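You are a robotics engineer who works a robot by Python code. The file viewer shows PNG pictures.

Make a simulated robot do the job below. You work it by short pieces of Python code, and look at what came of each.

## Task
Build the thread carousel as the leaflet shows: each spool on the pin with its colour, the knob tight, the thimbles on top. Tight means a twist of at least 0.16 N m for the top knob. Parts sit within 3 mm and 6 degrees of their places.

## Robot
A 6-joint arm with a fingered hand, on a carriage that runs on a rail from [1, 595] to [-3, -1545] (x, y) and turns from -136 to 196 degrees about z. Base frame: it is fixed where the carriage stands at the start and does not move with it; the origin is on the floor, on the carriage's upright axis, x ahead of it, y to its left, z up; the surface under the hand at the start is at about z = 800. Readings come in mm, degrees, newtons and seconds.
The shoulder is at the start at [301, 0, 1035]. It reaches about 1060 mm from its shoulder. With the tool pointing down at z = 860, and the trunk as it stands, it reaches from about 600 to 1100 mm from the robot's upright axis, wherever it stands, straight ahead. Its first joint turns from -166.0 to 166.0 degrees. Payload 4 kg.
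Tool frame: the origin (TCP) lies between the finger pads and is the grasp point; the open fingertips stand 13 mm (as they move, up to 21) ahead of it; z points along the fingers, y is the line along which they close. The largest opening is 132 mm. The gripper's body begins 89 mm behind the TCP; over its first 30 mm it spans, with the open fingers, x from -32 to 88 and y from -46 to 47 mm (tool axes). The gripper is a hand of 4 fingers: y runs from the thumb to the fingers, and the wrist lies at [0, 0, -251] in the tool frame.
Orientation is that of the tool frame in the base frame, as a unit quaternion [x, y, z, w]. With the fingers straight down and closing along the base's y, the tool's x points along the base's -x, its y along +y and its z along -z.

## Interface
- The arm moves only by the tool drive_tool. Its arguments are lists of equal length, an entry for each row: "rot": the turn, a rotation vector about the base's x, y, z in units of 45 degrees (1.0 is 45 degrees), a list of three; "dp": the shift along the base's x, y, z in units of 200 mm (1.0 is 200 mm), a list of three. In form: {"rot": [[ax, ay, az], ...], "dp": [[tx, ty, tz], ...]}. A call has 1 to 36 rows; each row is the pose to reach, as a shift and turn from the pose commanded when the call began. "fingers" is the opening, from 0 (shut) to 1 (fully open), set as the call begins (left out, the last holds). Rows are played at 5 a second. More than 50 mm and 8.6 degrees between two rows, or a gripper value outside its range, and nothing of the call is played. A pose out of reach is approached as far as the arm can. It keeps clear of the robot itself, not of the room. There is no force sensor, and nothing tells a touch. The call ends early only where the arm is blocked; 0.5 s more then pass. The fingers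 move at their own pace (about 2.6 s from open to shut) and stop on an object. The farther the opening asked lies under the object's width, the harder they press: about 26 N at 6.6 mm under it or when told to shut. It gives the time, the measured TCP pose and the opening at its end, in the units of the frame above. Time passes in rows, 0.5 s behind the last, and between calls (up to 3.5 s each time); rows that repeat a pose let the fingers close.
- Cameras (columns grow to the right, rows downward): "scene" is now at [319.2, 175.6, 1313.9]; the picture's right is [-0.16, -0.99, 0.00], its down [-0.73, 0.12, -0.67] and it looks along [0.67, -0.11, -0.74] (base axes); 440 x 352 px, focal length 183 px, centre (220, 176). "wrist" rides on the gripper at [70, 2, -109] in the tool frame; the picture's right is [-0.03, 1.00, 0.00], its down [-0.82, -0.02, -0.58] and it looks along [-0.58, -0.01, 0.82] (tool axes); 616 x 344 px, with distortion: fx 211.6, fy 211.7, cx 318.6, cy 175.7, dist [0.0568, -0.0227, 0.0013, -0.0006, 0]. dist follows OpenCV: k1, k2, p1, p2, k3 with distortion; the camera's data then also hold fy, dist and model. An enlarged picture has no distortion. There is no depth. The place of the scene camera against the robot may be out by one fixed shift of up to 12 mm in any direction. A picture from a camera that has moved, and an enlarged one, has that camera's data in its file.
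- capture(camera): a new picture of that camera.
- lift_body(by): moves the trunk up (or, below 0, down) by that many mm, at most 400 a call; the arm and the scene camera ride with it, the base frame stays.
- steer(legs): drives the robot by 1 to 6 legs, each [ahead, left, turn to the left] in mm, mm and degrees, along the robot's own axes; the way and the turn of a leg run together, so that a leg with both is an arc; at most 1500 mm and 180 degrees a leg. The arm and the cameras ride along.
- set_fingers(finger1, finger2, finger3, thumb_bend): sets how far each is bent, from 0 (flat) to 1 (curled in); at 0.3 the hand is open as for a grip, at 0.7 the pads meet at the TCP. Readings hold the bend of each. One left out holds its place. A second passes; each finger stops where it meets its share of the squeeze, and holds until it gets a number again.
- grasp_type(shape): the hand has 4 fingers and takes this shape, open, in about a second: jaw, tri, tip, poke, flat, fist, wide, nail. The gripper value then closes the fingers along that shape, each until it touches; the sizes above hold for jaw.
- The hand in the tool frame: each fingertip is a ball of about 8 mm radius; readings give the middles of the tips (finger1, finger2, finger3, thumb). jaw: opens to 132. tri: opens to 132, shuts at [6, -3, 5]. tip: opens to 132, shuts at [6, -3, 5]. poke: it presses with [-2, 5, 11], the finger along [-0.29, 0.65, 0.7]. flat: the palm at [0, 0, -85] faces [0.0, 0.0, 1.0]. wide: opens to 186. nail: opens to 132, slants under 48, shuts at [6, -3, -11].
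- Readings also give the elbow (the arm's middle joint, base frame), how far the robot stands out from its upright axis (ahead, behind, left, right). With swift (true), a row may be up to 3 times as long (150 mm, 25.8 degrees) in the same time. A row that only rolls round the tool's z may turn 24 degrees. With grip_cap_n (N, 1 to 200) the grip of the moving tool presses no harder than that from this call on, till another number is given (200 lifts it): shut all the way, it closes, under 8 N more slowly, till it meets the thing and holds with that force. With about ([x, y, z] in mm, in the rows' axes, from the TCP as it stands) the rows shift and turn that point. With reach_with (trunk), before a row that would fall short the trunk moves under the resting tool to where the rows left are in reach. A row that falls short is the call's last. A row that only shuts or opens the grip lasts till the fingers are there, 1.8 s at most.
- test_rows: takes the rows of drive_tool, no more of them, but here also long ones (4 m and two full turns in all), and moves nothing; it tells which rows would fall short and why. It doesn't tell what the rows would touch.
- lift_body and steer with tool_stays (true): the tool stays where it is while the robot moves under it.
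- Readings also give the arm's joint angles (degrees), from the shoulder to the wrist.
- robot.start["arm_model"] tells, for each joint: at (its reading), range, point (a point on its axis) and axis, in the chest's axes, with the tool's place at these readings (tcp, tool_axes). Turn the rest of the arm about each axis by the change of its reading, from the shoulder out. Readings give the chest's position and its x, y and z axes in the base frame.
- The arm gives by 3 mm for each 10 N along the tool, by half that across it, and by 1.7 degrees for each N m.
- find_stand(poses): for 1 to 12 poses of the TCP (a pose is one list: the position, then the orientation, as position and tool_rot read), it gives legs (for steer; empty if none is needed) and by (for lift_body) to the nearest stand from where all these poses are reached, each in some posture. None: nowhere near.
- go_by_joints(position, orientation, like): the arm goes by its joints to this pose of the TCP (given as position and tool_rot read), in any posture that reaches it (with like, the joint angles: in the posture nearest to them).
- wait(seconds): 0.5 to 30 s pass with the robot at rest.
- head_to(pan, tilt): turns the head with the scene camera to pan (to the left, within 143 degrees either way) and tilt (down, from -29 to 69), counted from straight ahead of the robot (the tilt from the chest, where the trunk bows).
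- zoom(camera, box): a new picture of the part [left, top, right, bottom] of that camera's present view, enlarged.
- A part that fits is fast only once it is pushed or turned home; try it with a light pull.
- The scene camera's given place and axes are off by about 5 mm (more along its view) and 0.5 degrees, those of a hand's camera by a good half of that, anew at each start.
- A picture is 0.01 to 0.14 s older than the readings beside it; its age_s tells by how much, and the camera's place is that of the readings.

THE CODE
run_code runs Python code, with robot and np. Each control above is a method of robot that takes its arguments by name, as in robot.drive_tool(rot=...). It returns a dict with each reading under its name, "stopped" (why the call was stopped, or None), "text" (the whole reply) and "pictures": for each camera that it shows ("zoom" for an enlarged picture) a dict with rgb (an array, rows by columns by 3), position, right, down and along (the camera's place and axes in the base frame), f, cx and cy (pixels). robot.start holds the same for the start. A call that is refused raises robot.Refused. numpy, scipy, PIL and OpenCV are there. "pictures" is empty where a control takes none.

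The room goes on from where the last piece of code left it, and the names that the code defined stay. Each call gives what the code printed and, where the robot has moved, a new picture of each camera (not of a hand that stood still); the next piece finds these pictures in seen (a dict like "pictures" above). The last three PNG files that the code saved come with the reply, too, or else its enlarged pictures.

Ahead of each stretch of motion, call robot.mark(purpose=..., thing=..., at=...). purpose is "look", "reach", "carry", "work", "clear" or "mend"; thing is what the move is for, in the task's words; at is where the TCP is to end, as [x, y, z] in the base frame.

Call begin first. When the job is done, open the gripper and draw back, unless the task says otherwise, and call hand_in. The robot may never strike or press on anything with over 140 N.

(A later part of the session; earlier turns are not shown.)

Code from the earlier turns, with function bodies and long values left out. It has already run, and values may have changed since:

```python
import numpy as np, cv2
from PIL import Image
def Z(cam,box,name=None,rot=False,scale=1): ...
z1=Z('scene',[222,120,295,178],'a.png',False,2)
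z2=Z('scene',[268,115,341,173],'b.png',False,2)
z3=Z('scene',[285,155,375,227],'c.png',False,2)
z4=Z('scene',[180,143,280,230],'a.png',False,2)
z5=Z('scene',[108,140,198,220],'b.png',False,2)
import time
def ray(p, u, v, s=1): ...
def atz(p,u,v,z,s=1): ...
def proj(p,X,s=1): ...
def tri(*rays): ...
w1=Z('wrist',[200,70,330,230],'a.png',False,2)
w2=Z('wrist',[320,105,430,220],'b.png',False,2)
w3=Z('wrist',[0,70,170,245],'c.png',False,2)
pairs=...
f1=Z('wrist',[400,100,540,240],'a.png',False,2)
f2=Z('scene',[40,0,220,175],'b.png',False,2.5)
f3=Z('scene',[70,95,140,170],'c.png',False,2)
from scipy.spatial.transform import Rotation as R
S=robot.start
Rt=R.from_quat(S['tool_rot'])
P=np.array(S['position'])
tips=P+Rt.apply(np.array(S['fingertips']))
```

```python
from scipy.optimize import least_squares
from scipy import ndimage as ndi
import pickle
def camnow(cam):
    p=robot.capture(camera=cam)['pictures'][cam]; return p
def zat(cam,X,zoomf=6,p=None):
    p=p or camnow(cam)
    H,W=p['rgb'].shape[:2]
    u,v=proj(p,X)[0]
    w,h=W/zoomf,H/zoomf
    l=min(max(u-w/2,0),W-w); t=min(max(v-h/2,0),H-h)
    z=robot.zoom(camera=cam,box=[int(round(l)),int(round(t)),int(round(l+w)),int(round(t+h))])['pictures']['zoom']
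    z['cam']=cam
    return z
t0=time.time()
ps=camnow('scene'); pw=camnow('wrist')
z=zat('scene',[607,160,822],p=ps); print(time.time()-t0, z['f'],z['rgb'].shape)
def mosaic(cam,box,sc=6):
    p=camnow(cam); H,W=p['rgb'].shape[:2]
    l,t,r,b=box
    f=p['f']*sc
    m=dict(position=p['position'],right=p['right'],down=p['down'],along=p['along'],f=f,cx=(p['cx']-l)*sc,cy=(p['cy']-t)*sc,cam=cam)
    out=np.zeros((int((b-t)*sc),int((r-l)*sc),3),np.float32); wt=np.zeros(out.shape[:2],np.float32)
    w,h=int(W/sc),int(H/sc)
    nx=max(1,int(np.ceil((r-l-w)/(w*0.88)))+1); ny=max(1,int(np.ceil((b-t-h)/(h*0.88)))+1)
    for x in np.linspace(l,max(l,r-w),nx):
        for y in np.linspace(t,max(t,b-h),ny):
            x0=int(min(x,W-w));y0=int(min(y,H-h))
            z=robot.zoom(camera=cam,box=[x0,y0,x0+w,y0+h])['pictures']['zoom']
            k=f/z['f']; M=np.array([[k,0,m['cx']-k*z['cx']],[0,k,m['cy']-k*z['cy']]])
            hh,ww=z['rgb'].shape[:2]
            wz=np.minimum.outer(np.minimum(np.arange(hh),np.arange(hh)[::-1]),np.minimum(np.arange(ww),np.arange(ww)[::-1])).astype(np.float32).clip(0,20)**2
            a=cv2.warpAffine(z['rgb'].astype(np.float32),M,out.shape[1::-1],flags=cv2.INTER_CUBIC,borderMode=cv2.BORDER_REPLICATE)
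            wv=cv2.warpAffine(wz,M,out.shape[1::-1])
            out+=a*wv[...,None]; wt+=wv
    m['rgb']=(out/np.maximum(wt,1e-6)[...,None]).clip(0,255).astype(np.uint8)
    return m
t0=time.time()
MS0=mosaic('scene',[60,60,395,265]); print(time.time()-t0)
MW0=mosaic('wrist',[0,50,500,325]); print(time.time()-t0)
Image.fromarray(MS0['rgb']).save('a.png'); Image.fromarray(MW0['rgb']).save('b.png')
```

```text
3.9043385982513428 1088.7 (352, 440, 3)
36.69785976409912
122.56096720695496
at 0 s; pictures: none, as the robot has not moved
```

View /workdir/runs/start0/a.png

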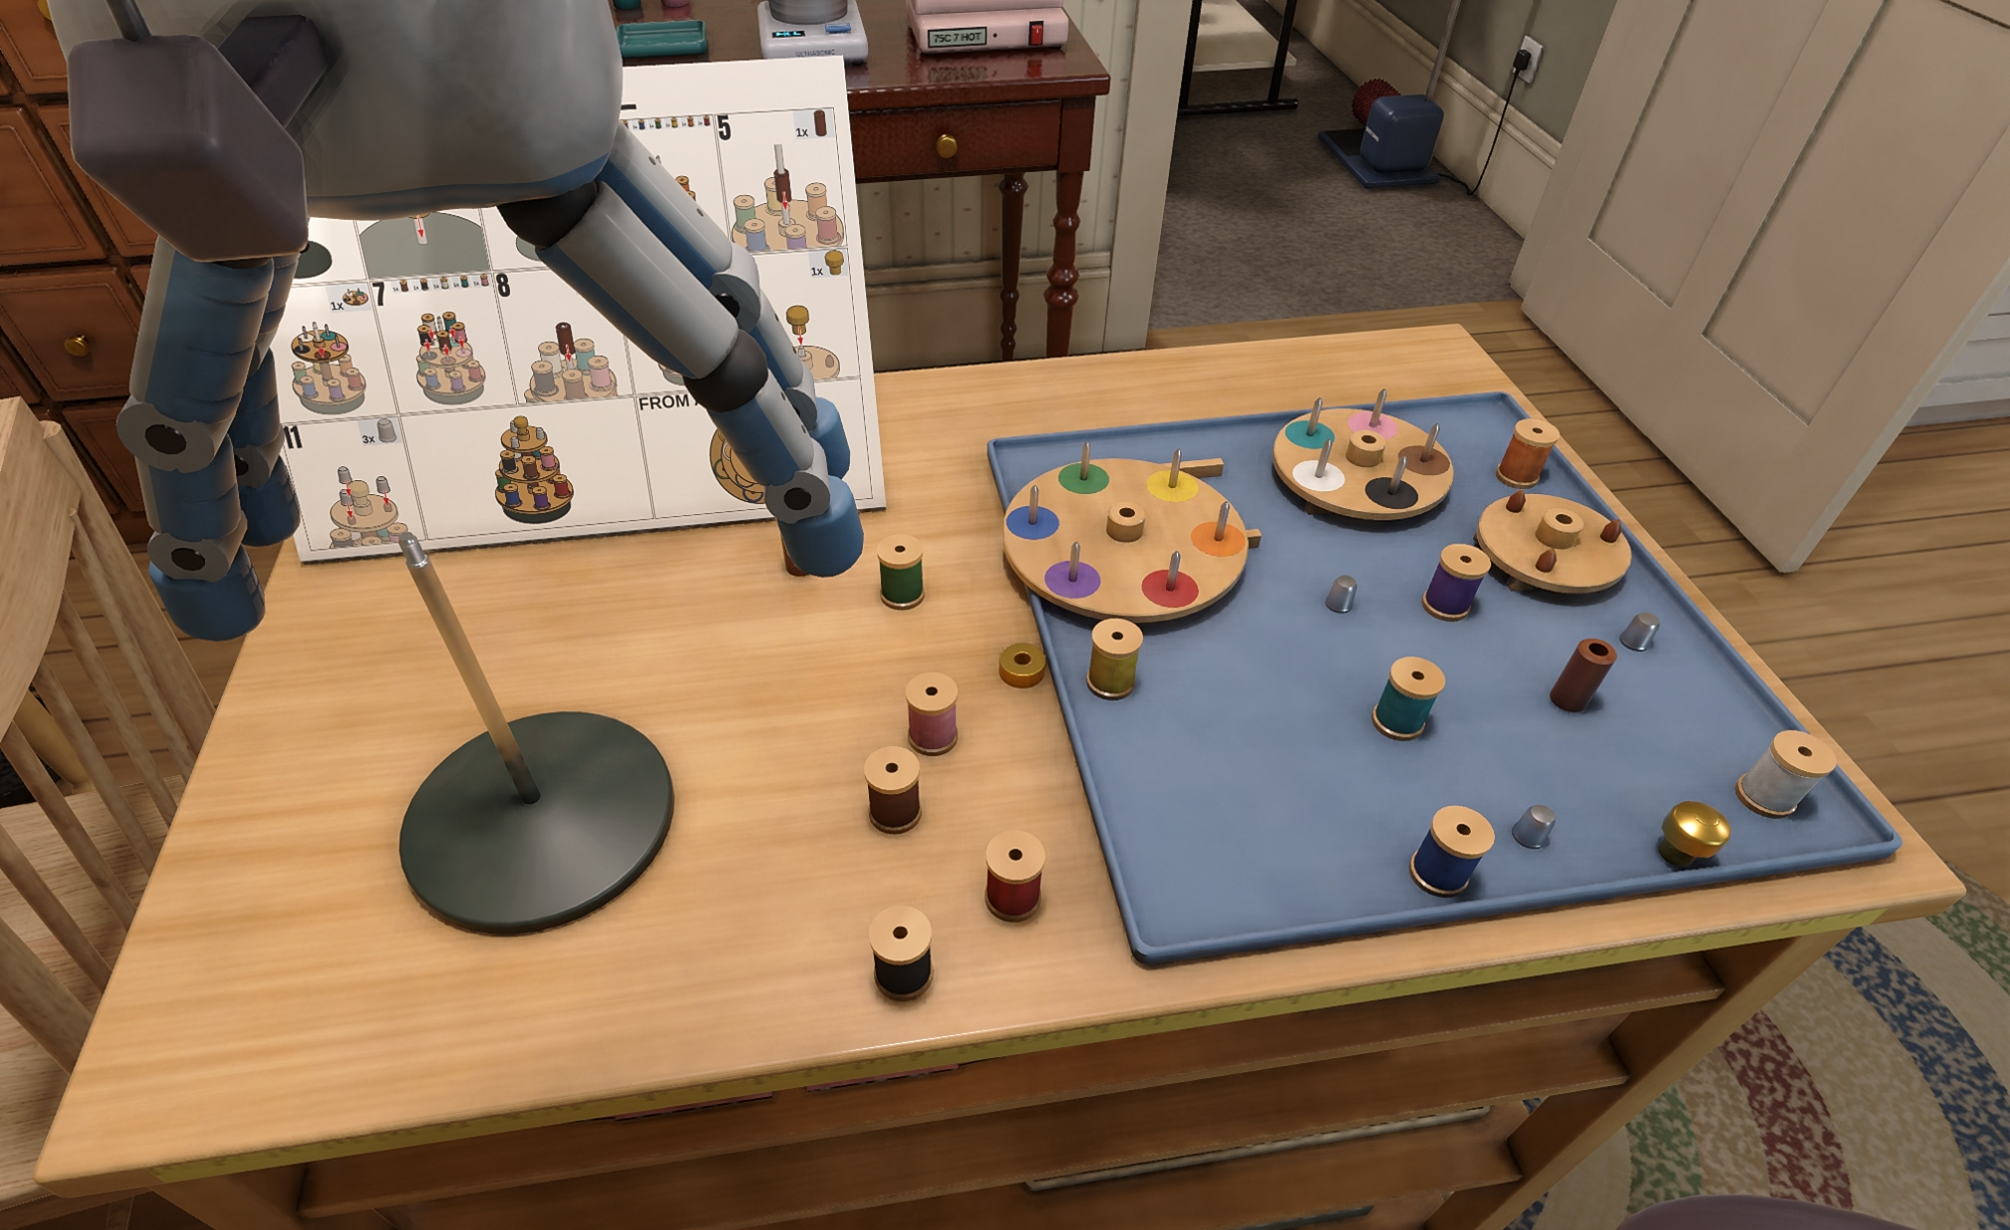

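View /workdir/runs/start0/b.png

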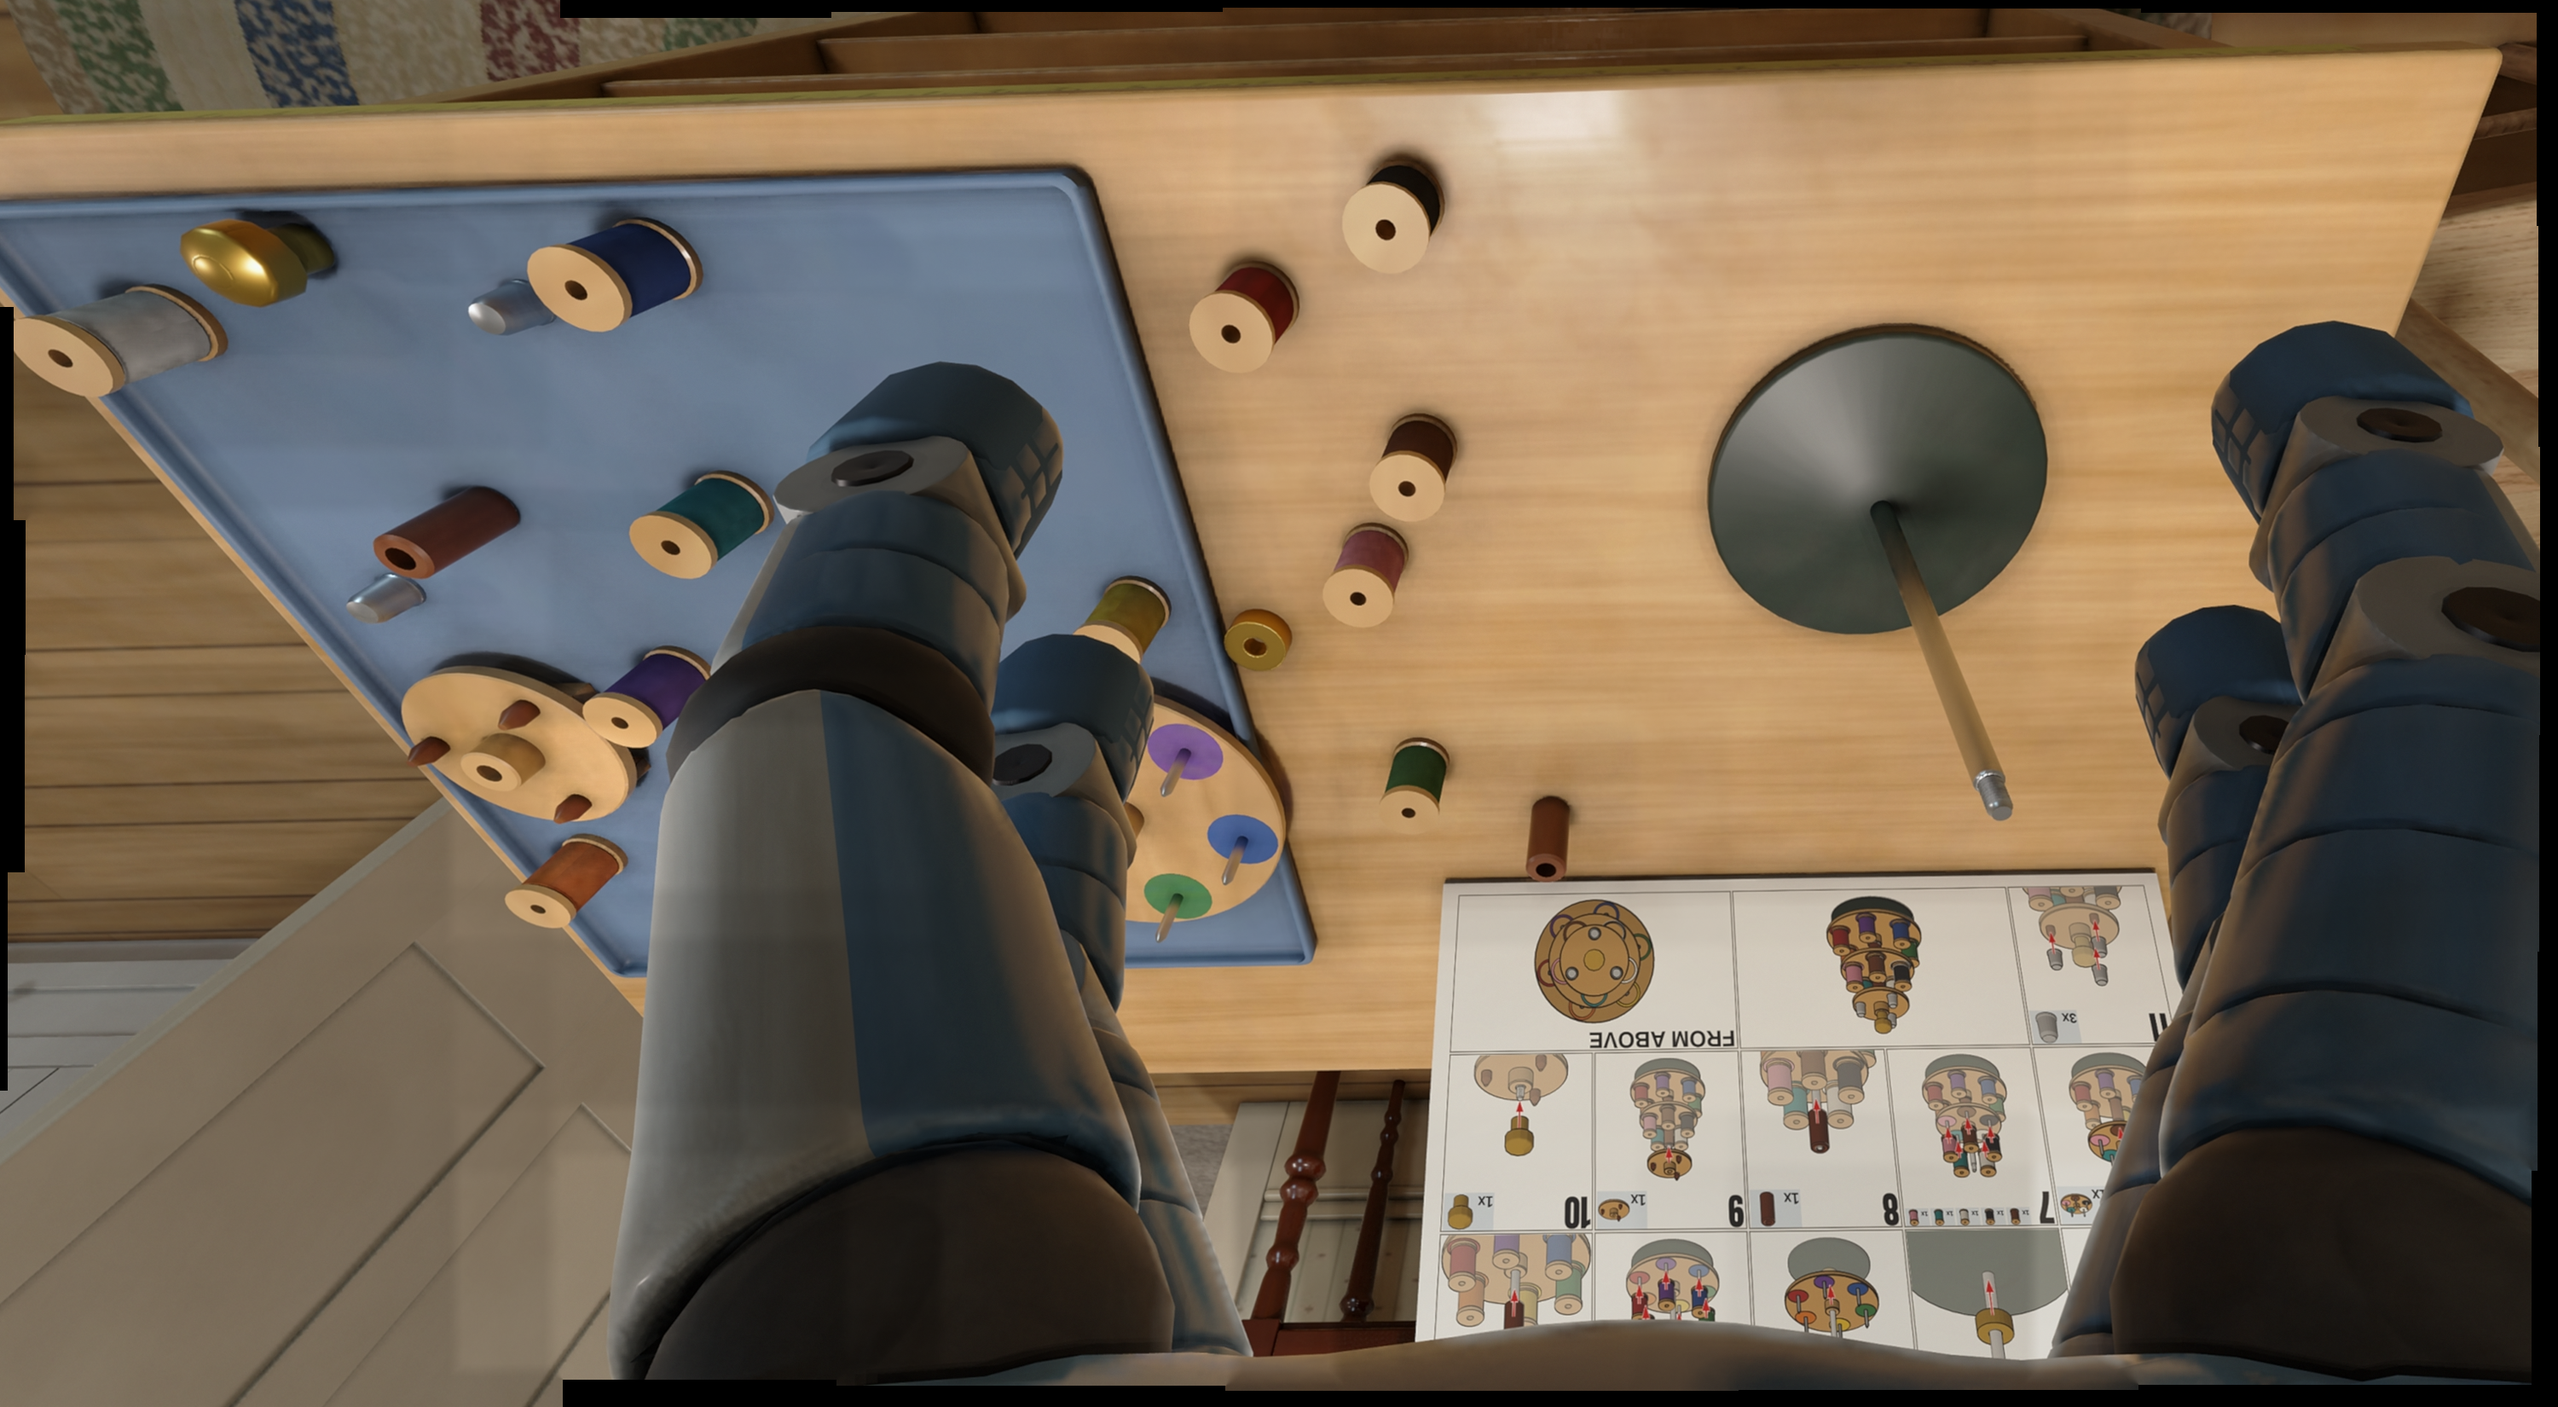

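```python
def samp(img,uv):
    return np.stack([ndi.map_coordinates(img[...,c],[uv[...,1],uv[...,0]],order=1,mode='nearest') for c in range(3)],-1)
def fit_circle(pic,C,r,srch=(5,3,2),n=72,fixr=False,arc=None,nrm=(0,0,1),sign=0):
    # C: centre in the frame of pic's own pose; returns centre, r, rms(px), points
    img=pic.get('_f')
    if img is None:
        img=cv2.GaussianBlur(pic['rgb'].astype(np.float32),(0,0),0.7); pic['_f']=img
    C=np.array(C,float); nrm=np.array(nrm,float)
    e1=np.cross([0,1,0],nrm); e1/=np.linalg.norm(e1); e2=np.cross(nrm,e1)
    a=np.linspace(0,2*np.pi,n,endpoint=False) if arc is None else np.radians(np.linspace(arc[0],arc[1],n))
    E=np.outer(np.cos(a),e1)+np.outer(np.sin(a),e2); T=np.outer(-np.sin(a),e1)+np.outer(np.cos(a),e2)
    for s in srch:
        uv=proj(pic,C+r*E); t=proj(pic,C+r*E+0.01*T)-uv; N=np.stack([t[:,1],-t[:,0]],1); N/=np.linalg.norm(N,axis=1)[:,None]
        N*=np.sign(((uv-proj(pic,C))*N).sum(1))[:,None]
        k=np.arange(-s-1,s+1.01,0.25)
        pr=samp(img,uv[:,None]+k[None,:,None]*N[:,None])
        d=pr[:,8:]-pr[:,:-8]; kk=k[4:-4]
        g=np.linalg.norm(d,axis=2) if sign==0 else np.maximum(0,sign*d.sum(2))/1.7
        i=g.argmax(1); gm=g.max(1)
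        w=np.maximum(g-0.6*gm[:,None],0)*(np.abs(kk[None]-kk[i][:,None])<2.5)
        off=(w*kk).sum(1)/np.maximum(w.sum(1),1e-9)
        pts=uv+off[:,None]*N
        H,W=img.shape[:2]
        ok=(gm>max(5,0.2*np.median(gm)))&(uv[:,0]>2)&(uv[:,1]>2)&(uv[:,0]<W-3)&(uv[:,1]<H-3)
        def res(x):
            return ((proj(pic,C+x[0]*e1+x[1]*e2+(r+(0 if fixr else x[2]))*E)-pts)*N).sum(1)[ok]
        so=least_squares(res,np.zeros(3),loss='cauchy',f_scale=0.4)
        C=C+so.x[0]*e1+so.x[1]*e2; r=r+(0 if fixr else so.x[2])
    return C,r,float(np.median(np.abs(so.fun))),pts[ok]
def crop(pic,uv,h=60,s=3,marks=(),circ=()):
    u,v=int(uv[0]),int(uv[1])
    M=np.array([[s,0,-(u-h)*s+(s-1)/2],[0,s,-(v-h)*s+(s-1)/2]],float)
    im=cv2.warpAffine(pic['rgb'],M,(int(2*h*s),int(2*h*s)),flags=cv2.INTER_CUBIC)
    for m in marks:
        for q in np.atleast_2d(m):
            q=M@[q[0],q[1],1]; cv2.circle(im,(int(round(q[0])),int(round(q[1]))),1,(0,255,0),-1)
    return im
def sheet(ims,name,cols=6):
    h=max(i.shape[0] for i in ims);w=max(i.shape[1] for i in ims)
    rows=(len(ims)+cols-1)//cols
    o=np.zeros((rows*h,min(cols,len(ims))*w,3),np.uint8)
    for k,i in enumerate(ims): o[k//cols*h:k//cols*h+i.shape[0],k%cols*w:k%cols*w+i.shape[1]]=i
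    Image.fromarray(o).save(name)
k_=3000/2576
g_s=dict(black=(900,932),red=(1015,854),brown=(891,767),pink=(931,691),green=(900,549),yellow=(1117,636),collar=(1022,659),white=(1804,751),blue=(1463,829),teal=(1418,675),sleeveR=(1599,650),purple=(1469,559),orange=(1538,431),hub3=(1563,519),hub2=(1368,439),hub1=(1127,513))
g_w=dict(black=(1395,231),red=(1239,336),brown=(1417,492),pink=(1367,603),green=(1418,818),collar=(1264,651),white=(60,361),blue=(580,292),teal=(675,551),sleeveR=(403,562),purple=(624,727),orange=(541,915),hub3=(492,778),sleeveL=(1557,876))
spools=['black','red','brown','pink','green','yellow','white','blue','teal','purple','orange']
OBS=[] # (pic, name, u, v, sigma)
ims=[];RAD={}
for pic,g,k in((MS0,g_s,1),(MW0,g_w,k_)):
    for nme,(u,v) in g.items():
        C=atz(pic,u*k,v*k,830 if nme!='collar' else 800); r=3.3 if nme in spools else 5.3
        C,r,e,pts=fit_circle(pic,C,r,srch=(4,2,2),sign=1)
        out=''
        if nme in spools:
            C2,r2,e2,p2=fit_circle(pic,C,15,srch=(4,2,1.5)); out=(np.round(C2-C,2),round(r2,2),round(e2,2)); pts=np.vstack([pts,p2[::2]])
        uv=proj(pic,C)[0]; OBS.append((pic,nme,uv[0],uv[1],0.4)); print(pic['cam'],nme,C.round(1),round(r,2),round(e,2),out)
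        ims.append(crop(pic,uv,50,2,[pts[::2]]))
sheet(ims,'a.png',6)
```

```text
scene black [602.9 160.  830. ] 3.54 0.05 (array([-0.05,  0.01,  0.  ]), np.float64(15.63), 0.08)
scene red [639.5  94.3 830. ] 3.52 0.04 (array([-0.04, -0.02,  0.  ]), np.float64(15.65), 0.12)
scene brown [708.1 151.7 830. ] 3.47 0.05 (array([ 0.03, -0.01,  0.  ]), np.float64(15.68), 0.11)
scene pink [762.6 121.3 830. ] 3.48 0.03 (array([0.01, 0.01, 0.  ]), np.float64(15.64), 0.1)
scene green [896.3 123.8 830. ] 3.41 0.05 (array([-0.08,  0.04,  0.  ]), np.float64(15.67), 0.15)
scene yellow [ 7.907e+02 -8.000e-01  8.300e+02] 3.48 0.04 (array([-0.04,  0.  ,  0.  ]), np.float64(15.95), 0.06)
scene collar [808.9  55.2 800. ] 5.29 0.15 
scene white [ 636.5 -364.   830. ] 3.54 0.05 (array([-0.02,  0.08,  0.  ]), np.float64(15.94), 0.1)
scene blue [ 616.8 -146.4  830. ] 3.56 0.06 (array([0.01, 0.04, 0.  ]), np.float64(15.93), 0.07)
scene teal [ 728.1 -172.1  830. ] 3.53 0.03 (array([ 0.01, -0.03,  0.  ]), np.float64(15.93), 0.07)
scene sleeveR [ 731.2 -292.6  830. ] 5.55 0.03 
scene purple [ 824.7 -251.2  830. ] 3.48 0.05 (array([-0.  , -0.11,  0.  ]), np.float64(16.03), 0.07)
scene orange [ 957.1 -375.6  830. ] 3.51 0.04 (array([-0.03, -0.  ,  0.  ]), np.float64(16.01), 0.09)
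scene hub3 [ 853.9 -339.   830. ] 5.41 0.05 
scene hub2 [ 966.9 -243.3  830. ] 5.34 0.05 
scene hub1 [910.  -39.1 830. ] 5.38 0.06 
wrist black [605.6 162.5 830. ] 3.66 0.04 (array([-0.03,  0.03,  0.  ]), np.float64(15.92), 0.15)
wrist red [643.4  95.8 830. ] 3.64 0.03 (array([-0.02,  0.01,  0.  ]), np.float64(15.91), 0.14)
wrist brown [712.3 155.1 830. ] 3.61 0.02 (array([-0.01, -0.01,  0.  ]), np.float64(15.9), 0.11)
wrist pink [767.6 124.7 830. ] 3.58 0.03 (array([-0.02, -0.03,  0.  ]), np.float64(15.9), 0.1)
wrist green [902.7 128.6 830. ] 3.54 0.04 (array([0.09, 0.01, 0.  ]), np.float64(15.94), 0.12)
wrist collar [814.6  58.3 800. ] 5.43 0.18 
wrist white [ 642.2 -372.1  830. ] 3.69 0.07 (array([0.07, 0.04, 0.  ]), np.float64(16.14), 0.16)
wrist blue [ 620.5 -151.1  830. ] 3.71 0.04 (array([0.01, 0.02, 0.  ]), np.float64(16.18), 0.09)
wrist teal [ 733.6 -175.8  830. ] 3.67 0.04 (array([0.01, 0.02, 0.  ]), np.float64(16.17), 0.06)
wrist sleeveR [ 736.5 -299.7  830. ] 5.71 0.05 
wrist purple [ 832.2 -254.9  830. ] 3.65 0.02 (array([-0., -0.,  0.]), np.float64(16.2), 0.08)
wrist orange [ 966.6 -379.   830. ] 3.6 0.02 (array([-0.02, -0.02,  0.  ]), np.float64(16.18), 0.04)
wrist hub3 [ 863.8 -341.2  830. ] 5.52 0.04 
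wrist sleeveL [948.  198.4 830. ] 5.54 0.03
at 0 s; pictures: a.png
```

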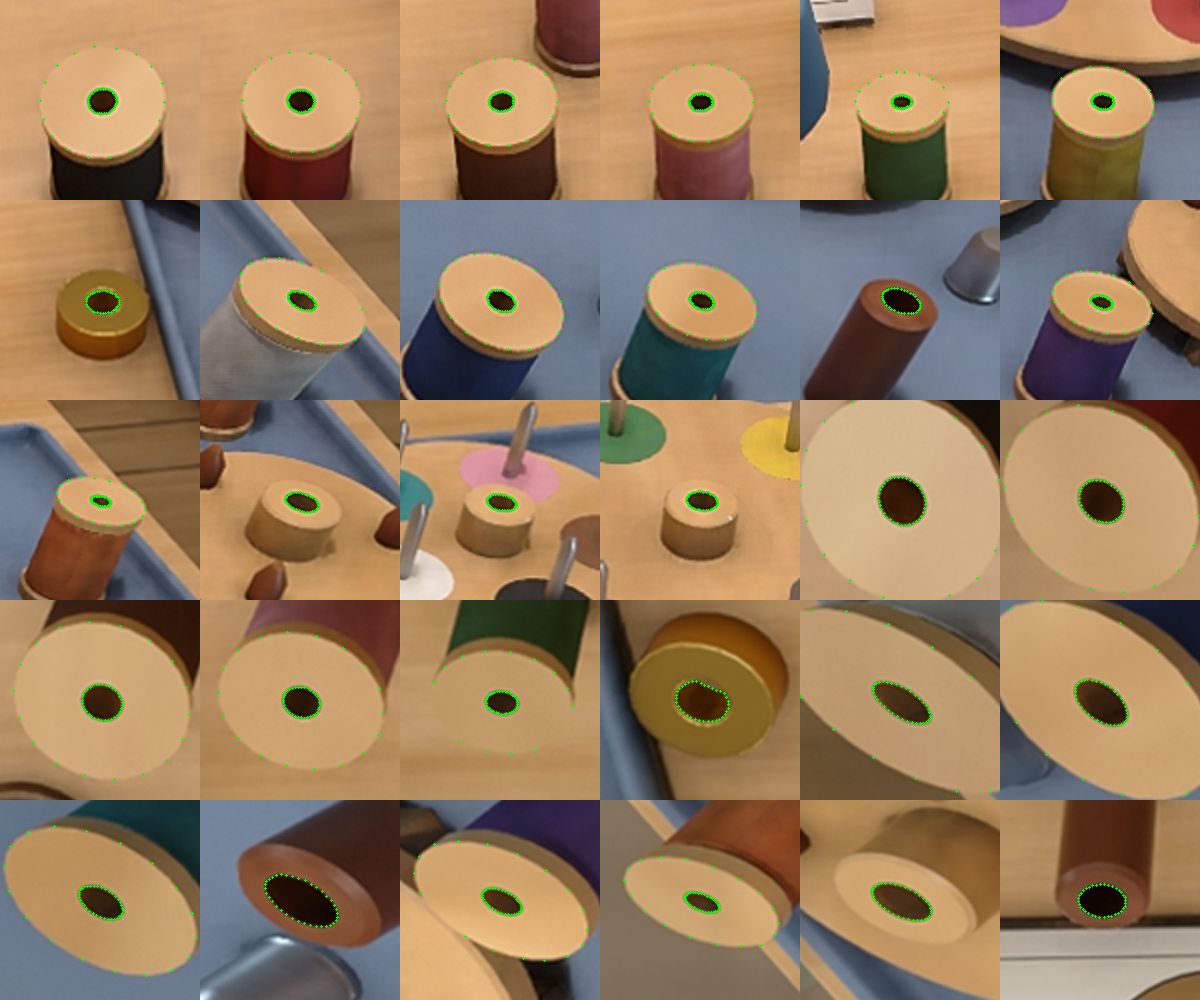

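```python
robot.mark(purpose='reach',thing='brass collar',at=[814,57,800])
r=robot.grasp_type(shape='tip'); print(r['text'])
```

```text
time_s: 0.9
position: [570.1, 252.4, 1137.7]
tool_rot: [-0.001, 1.0, 0.0, 0.0]
finger_gap: 131.8
shape: tip
bend: [0.3, 0.3, 0.3, 0.3]
fingertips: [[18.0, 73.6, 4.9], [-17.6, 74.1, 4.6], [-17.8, -74.0, 5.1], [17.5, -73.7, 5.7]]
joint angles: [-43.2, -5.6, 0.0, 112.6, 0.0, 73.0, -46.8]
elbow: [299.9, -0.6, 1461.1]
trunk travel left (down, up): [-350.0, 278.0]
robot x, y, heading: [-3.7, -0.2, 0.1]
stands out: [627.0, 300.0, 825.0, 1775.0]
chest position: [300.3, -1.2, 1034.0]
chest axes: [[1.0, 0.0, 0.0], [0.0, 1.0, 0.0], [0.0, 0.0, 1.0]]
head pan, tilt: [-9.2, 47.6]
at 1 s; pictures: scene, wrist
```

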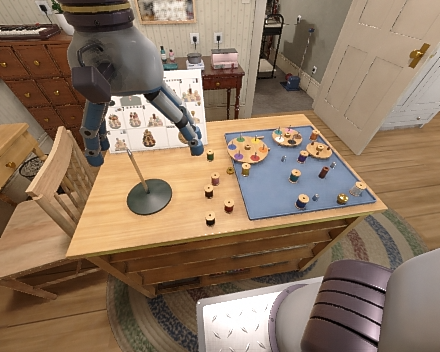

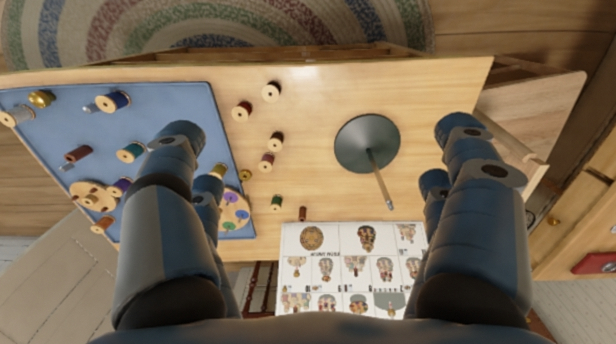

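```python
AM=robot.start['arm_model']
JI=[0,1,3,4,5,6]
q0=np.array(AM['at']); LIM=np.array(AM['range'])
def fk(q,chest=(300.3,-1.2,1034.0),frames=False):
    Rm=np.eye(3); t=np.zeros(3); pts=[]
    for j in JI:
        ax=np.array(AM['axis'][j]); ax=ax/np.linalg.norm(ax); p=np.array(AM['point'][j])
        pts.append(Rm@p+t+chest)
        Rj=R.from_rotvec(ax*np.radians(q[j]-q0[j])).as_matrix()
        t=Rm@(p-Rj@p)+t; Rm=Rm@Rj
    P=Rm@np.array(AM['tcp'])+t+chest; Q=R.from_matrix(Rm@np.array(AM['tool_axes']).T)
    return (P,Q,pts) if frames else (P,Q)
def ik(P,Q,q):
    q=np.array(q,float)
    def res(x):
        qq=q.copy(); qq[JI]=x; p,r=fk(qq)
        return np.r_[p-P,300*(r*Q.inv()).as_rotvec()]
    s=least_squares(res,q[JI],method='lm'); q[JI]=s.x
    return q,float(np.linalg.norm(s.fun))
def ori(phi,th=0):
    f,t=np.radians(phi),np.radians(th)
    z=np.array([-np.sin(t)*np.cos(f),-np.sin(t)*np.sin(f),-np.cos(t)]); x=np.array([np.cos(t)*np.cos(f),np.cos(t)*np.sin(f),-np.sin(t)])
    return R.from_matrix(np.stack([x,np.cross(z,x),z],1))
class St: pass
st=St(); st.P=np.array(r['position']); st.Q=R.from_quat(r['tool_rot']); st.r=r
st.phi=180.; st.th=0.
def meas(r=None):
    r=r or st.r; return np.array(r['position']),R.from_quat(r['tool_rot'])
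def plan(wps,off=(0,0,0),v=42,w=7.6,blend=35,vend=None,acc=16):
    """wps: list of (point, phi, th[, vmax]) for the tool point `off`; corners are rounded; returns TCP poses by row"""
    off=np.array(off,float)
    K=[np.r_[st.P+st.Q.apply(off),st.phi,st.th]]+[np.r_[np.array(a[0],float),a[1],a[2]] for a in wps]
    V=[a[3] if len(a)>3 else v for a in wps]
    K=np.array(K); L=np.linalg.norm(np.diff(K[:,:3],axis=0),axis=1)
    dense=[];dv=[];prev=K[0]
    for i in range(1,len(K)):
        if i<len(K)-1 and L[i-1]>1e-6 and L[i]>1e-6:
            b=min(blend,0.45*L[i-1],0.45*L[i])
            A=K[i]+(K[i-1]-K[i])*b/L[i-1]; B=K[i]+(K[i+1]-K[i])*b/L[i]
            for s in np.linspace(0,1,80,endpoint=False): dense.append(prev+(A-prev)*s); dv.append(V[i-1])
            for s in np.linspace(0,1,40,endpoint=False): dense.append((1-s)**2*A+2*s*(1-s)*K[i]+s*s*B); dv.append(V[i-1]+(V[i]-V[i-1])*s)
            prev=B
        else:
            for s in np.linspace(0,1,80,endpoint=False): dense.append(prev+(K[i]-prev)*s); dv.append(V[i-1])
            prev=K[i]
    dense.append(K[-1]); dense=np.array(dense); dv=np.array(dv)
    d=np.diff(dense,axis=0); dl=np.linalg.norm(d[:,:3],axis=1); da=np.hypot(d[:,3],d[:,4])
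    dl2=dl+np.radians(da)*np.linalg.norm(off)
    ds=np.maximum(dl2,da*v/w)+1e-9   # common path length
    lim=np.where(dl2>1e-9,np.minimum(v,dv*ds/np.maximum(dl2,1e-9)),v)
    sp=np.r_[min(lim[0],acc*0.4),np.minimum(lim[1:],lim[:-1]),min(lim[-1],vend or acc*0.3)]
    for i in range(len(ds)): sp[i+1]=min(sp[i+1],np.sqrt(sp[i]**2+2*acc*ds[i]))
    for i in range(len(ds)-1,-1,-1): sp[i]=min(sp[i],np.sqrt(sp[i+1]**2+2*acc*ds[i]))
    T=np.r_[0,np.cumsum(2*ds/(sp[1:]+sp[:-1]))]; n=max(1,int(np.ceil(T[-1]-0.05)))
    rows=np.stack([np.interp(np.linspace(0,T[-1],n+1)[1:],T,dense[:,c]) for c in range(5)],1)
    return [(k[:3]-ori(k[3],k[4]).apply(off),ori(k[3],k[4]),k[3],k[4]) for k in rows]
def rows_of(ps):
    return dict(rot=[((p[1]*st.Q.inv()).as_rotvec(degrees=True)/45).round(6).tolist() for p in ps],dp=[((p[0]-st.P)/200).round(6).tolist() for p in ps])
def check(ps,show=True):
    q=np.array(st.r['joint angles']); Qs=[]
    for p in ps:
        q,e=ik(p[0],p[1],q); Qs.append(q.copy())
        if e>1: print('IK err',e,p[0])
    Qs=np.array(Qs); mg=np.minimum(Qs-LIM[:,0],LIM[:,1]-Qs)[:,JI].min(0)
    if show: print(len(ps),'rows; end q',Qs[-1][JI].round(0),'margins',mg.round(0),'max step',np.abs(np.diff(np.vstack([st.r['joint angles'],Qs]),axis=0)).max().round(1))
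    return Qs
def brief(r):
    P,Q=meas(r)
    print('t',r['time_s'],'P',P,'errP',(P-st.P).round(2),'errR',(Q*st.Q.inv()).as_rotvec(degrees=True).round(2),'gap',r['finger_gap'],'stop',r['stopped'],'q',r['joint angles'],'chest',r['chest position'])
    print('   tips',r['fingertips'],'bend',r['bend'])
def run(ps,gap=None,**kw):
    for i in range(0,len(ps),36):
        c=ps[i:i+36]; a=rows_of(c)
        if gap is not None and i==0: a['fingers']=float(gap/132)
        r=robot.drive_tool(**a,**(kw if i==0 else {})); st.r=r
        st.P,st.Q,st.phi,st.th=c[-1]
        if r['stopped']: print('STOPPED',r['text']); break
    brief(r); return r
PIN=np.array([18.,0,5])
for a,b in (((990,445),(1140,955)),((1140,955),(1897,845))):
    A=atz(MS0,*a,795);B=atz(MS0,*b,795); print(A.round(),B.round(),np.degrees(np.arctan2(*(B-A)[1::-1])))
ps=plan([((812,57,905),90,35)],off=PIN); check(ps); print(robot.test_rows(**rows_of(ps))['text'])
```

```text
[1055.   32.  795.] [590.  36. 795.] 179.51594204502888
[590.  36. 795.] [ 588. -408.  795.] -90.16702839942407
15 rows; end q [-20.  32. 105. -37.  63.  44.] margins [122.  78.  25. 127.  43. 127.] max step 8.8
every row is in reach
fingertips at the last pose, as now bent (base frame): [[886.0, 57.0, 905.0], [886.0, 28.0, 926.0], [738.0, 28.0, 926.0], [738.0, 57.0, 905.0]]
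at 1 s; pictures: scene, wrist
```

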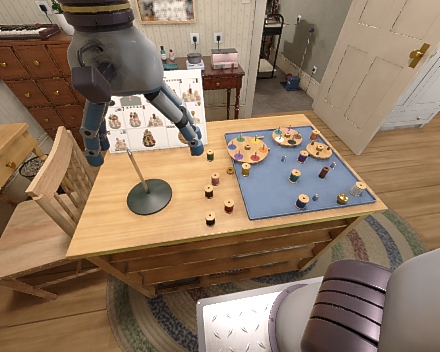

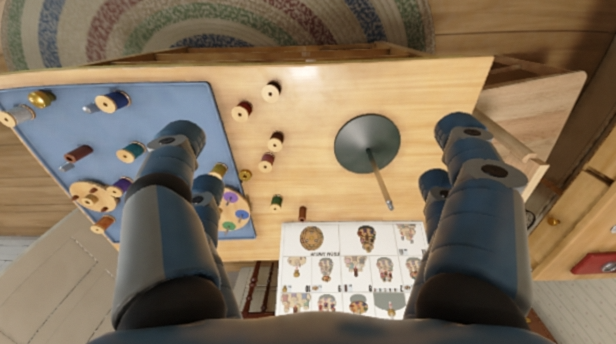

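```python
MS0['tool']=MW0['tool']=(np.array(S['position']),R.from_quat(S['tool_rot']))
robot.mark(purpose='reach',thing='brass collar',at=ps[-1][0].round().tolist())
r=run(ps,gap=46)
```

```text
t 4.4 P [811.4  45.  918.8] errP [-0.6  -0.12 -0.62] errR [-0.05 -0.07 -0.23] gap 45.8 stop None q [-20.4, 32.2, 0.0, 104.8, -37.4, 62.5, 44.2] chest [300.3, -1.2, 1034.0]
   tips [[18.3, 30.4, 4.8], [-17.9, 31.0, 5.2], [-18.0, -31.0, 4.7], [18.4, -30.3, 4.8]] bend [0.56, 0.56, 0.56, 0.56]
at 4 s; pictures: scene, wrist
```

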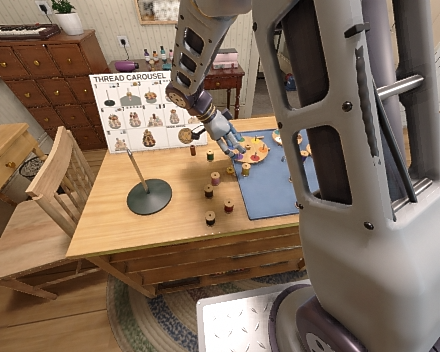

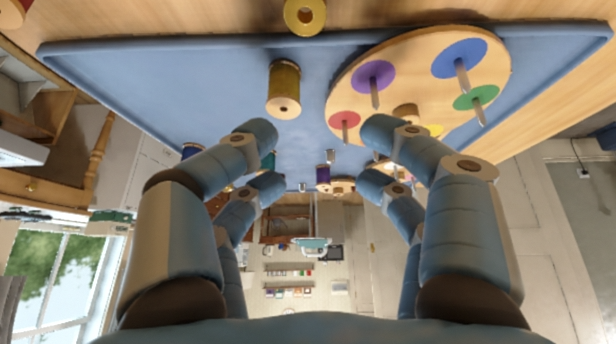

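```python
def tag(p):
    p['tool']=meas(); return p
MS1=tag(mosaic('scene',[85,65,275,200]))
MW1=tag(mosaic('wrist',[20,0,616,230]))
Image.fromarray(MS1['rgb']).save('a.png'); Image.fromarray(MW1['rgb']).resize((MW1['rgb'].shape[1]*2//3,MW1['rgb'].shape[0]*2//3),Image.LANCZOS).save('w.png')
```

```text
at 4 s; pictures: a.png
```

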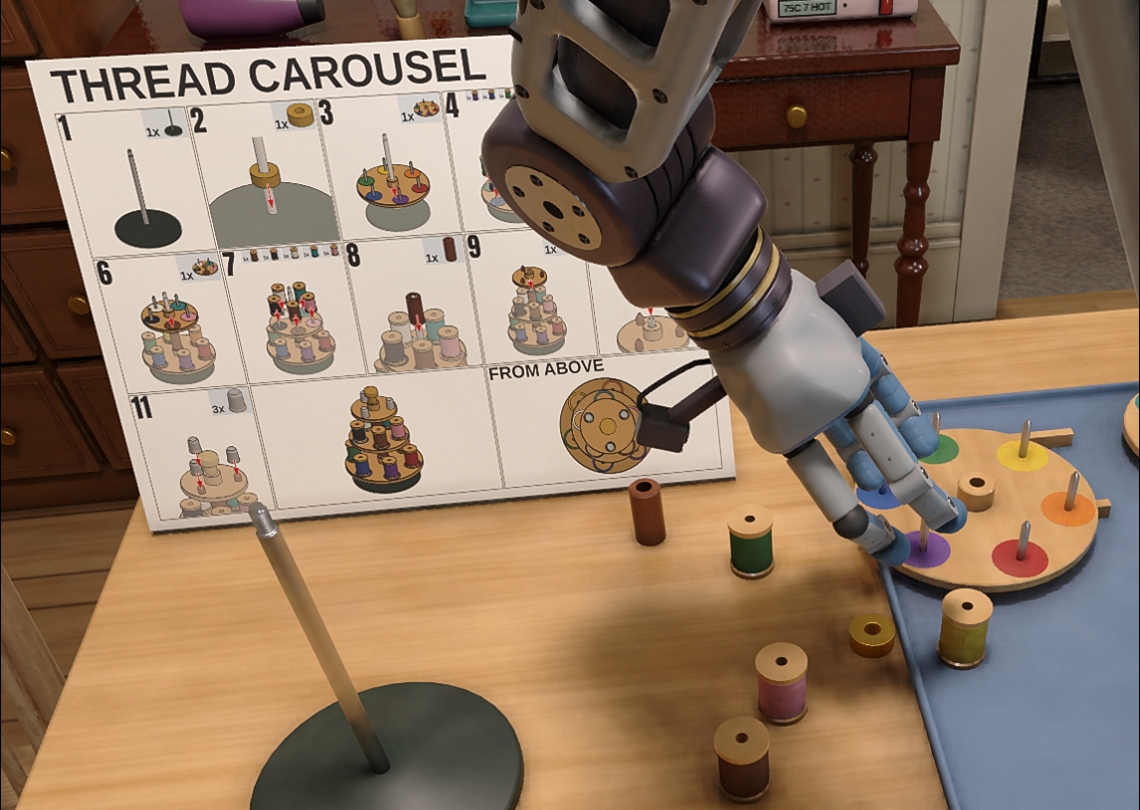

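View /workdir/runs/start0/w.png

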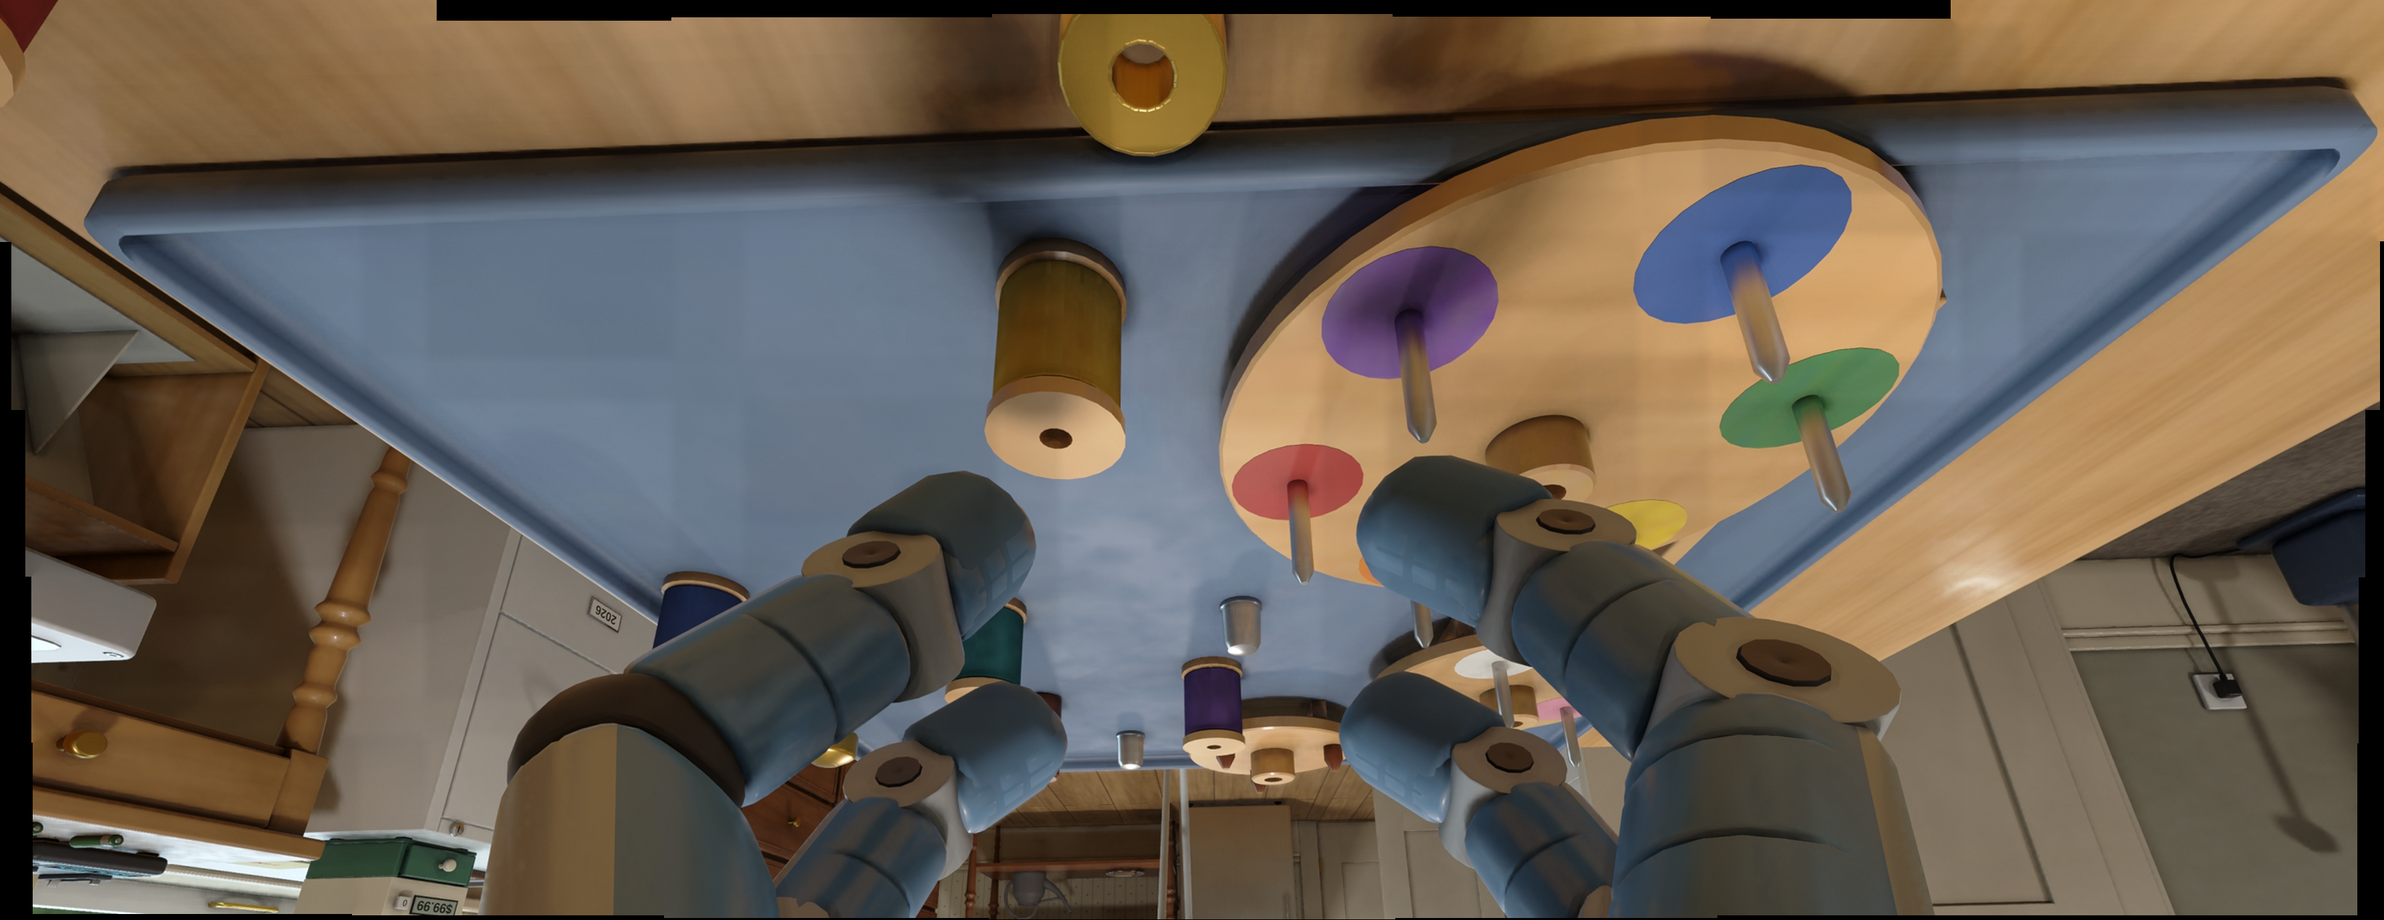

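```python
ims=[]
def addc(pic,nme,uv,z,r,srch=(6,3,2),sign=0,sig=0.4,h=70,arc=None):
    C=atz(pic,uv[0],uv[1],z)
    C,r,e,pts=fit_circle(pic,C,r,srch=srch,sign=sign,arc=arc)
    q=proj(pic,C)[0]
    OBS[:]=[o for o in OBS if not(o[0] is pic and o[1]==nme)]
    OBS.append((pic,nme,q[0],q[1],sig)); print(pic['cam'],nme,C.round(1),round(r,2),round(e,2))
    ims.append(crop(pic,q,h,100/h,[pts[::2]]))
    return C,r
for nme,uv in dict(d_purple=(1072,579),d_blue=(1032,522),d_green=(1083,478),d_yellow=(1172,485),d_orange=(1218,538),d_red=(1170,588),d_teal=(1310,433),d_pink=(1373,424),d_brown=(1425,460),d_black=(1391,492),d_white=(1318,475)).items():
    addc(MS0,nme,uv,812,19,h=50)
for nme,uv in dict(d_purple=(1193,757),d_blue=(1251,845),d_green=(1186,902)).items():
    addc(MW0,nme,np.array(uv)*k_,812,19)
for nme,uv in dict(d_purple=(1411,315),d_blue=(1744,250),d_green=(1809,400),d_red=(1298,483)).items():
    addc(MW1,nme,np.array(uv)*1.5,812,19,srch=(14,6,3,2),h=180,sig=0.6)
addc(MW1,'yellow',np.array((1056,438))*1.5,830,3.7,sign=1)
addc(MW1,'purple',np.array((1214,747))*1.5,830,3.7,sign=1,srch=(3,2))
addc(MW1,'hub3',np.array((1273,779))*1.5,825,5.5,sign=1,srch=(3,2))
addc(MW1,'collar',np.array((1143,77))*1.5,795,14.5,srch=(10,5,3),h=180,arc=(150,390),sig=1)
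addc(MW0,'collar',np.array((1264,651))*k_,795,14.5,srch=(3,2),sig=0.8)
addc(MS0,'collar',(1022,659),795,14.5,srch=(2,1.5),sig=0.8,h=50)
addc(MS1,'sleeveL',(645,486),830,5.5,srch=(3,2),sign=1,h=50)
sheet(ims,'a.png',6)
```

```text
scene d_purple [866.9   9.  812. ] 19.22 0.08
scene d_blue [931.9  23.4 812. ] 19.22 0.09
scene d_green [977.2 -25.4 812. ] 19.19 0.06
scene d_yellow [957.7 -88.8 812. ] 19.24 0.13
scene d_orange [ 892.4 -103.2  812. ] 19.38 0.14
scene d_red [847.3 -54.3 812. ] 19.2 0.08
scene d_teal [1004.9 -215.5  812. ] 19.28 0.08
scene d_pink [1008.9 -269.9  812. ] 19.25 0.29
scene d_brown [ 957.9 -289.4  812. ] 19.29 0.08
scene d_black [ 923.1 -247.6  812. ] 19.2 0.07
scene d_white [ 952.1 -202.   812. ] 19.4 0.1
wrist d_purple [873.3  11.2 812. ] 19.53 0.08
wrist d_blue [938.6  26.7 812. ] 19.49 0.07
wrist d_green [984.5 -22.3 812. ] 19.46 0.09
wrist d_purple [8.655e+02 4.000e-01 8.120e+02] 20.98 0.22
wrist d_blue [935.5  17.  812. ] 20.92 0.28
wrist d_green [984.5 -35.2 812. ] 20.91 0.15
wrist d_red [844.7 -68.8 812. ] 20.99 0.19
wrist yellow [776.7 -18.1 830. ] 4.19 0.07
wrist purple [ 817.1 -301.6  830. ] 3.97 0.07
wrist hub3 [ 857.6 -399.7  825. ] 6.04 0.07
wrist collar [804.4  47.9 795. ] 16.31 0.68
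wrist collar [817.9  56.  795. ] 15.57 0.15
scene collar [813.3  54.  795. ] 15.35 0.18
scene sleeveL [942.8 192.9 830. ] 5.44 0.03
at 4 s; pictures: a.png
```

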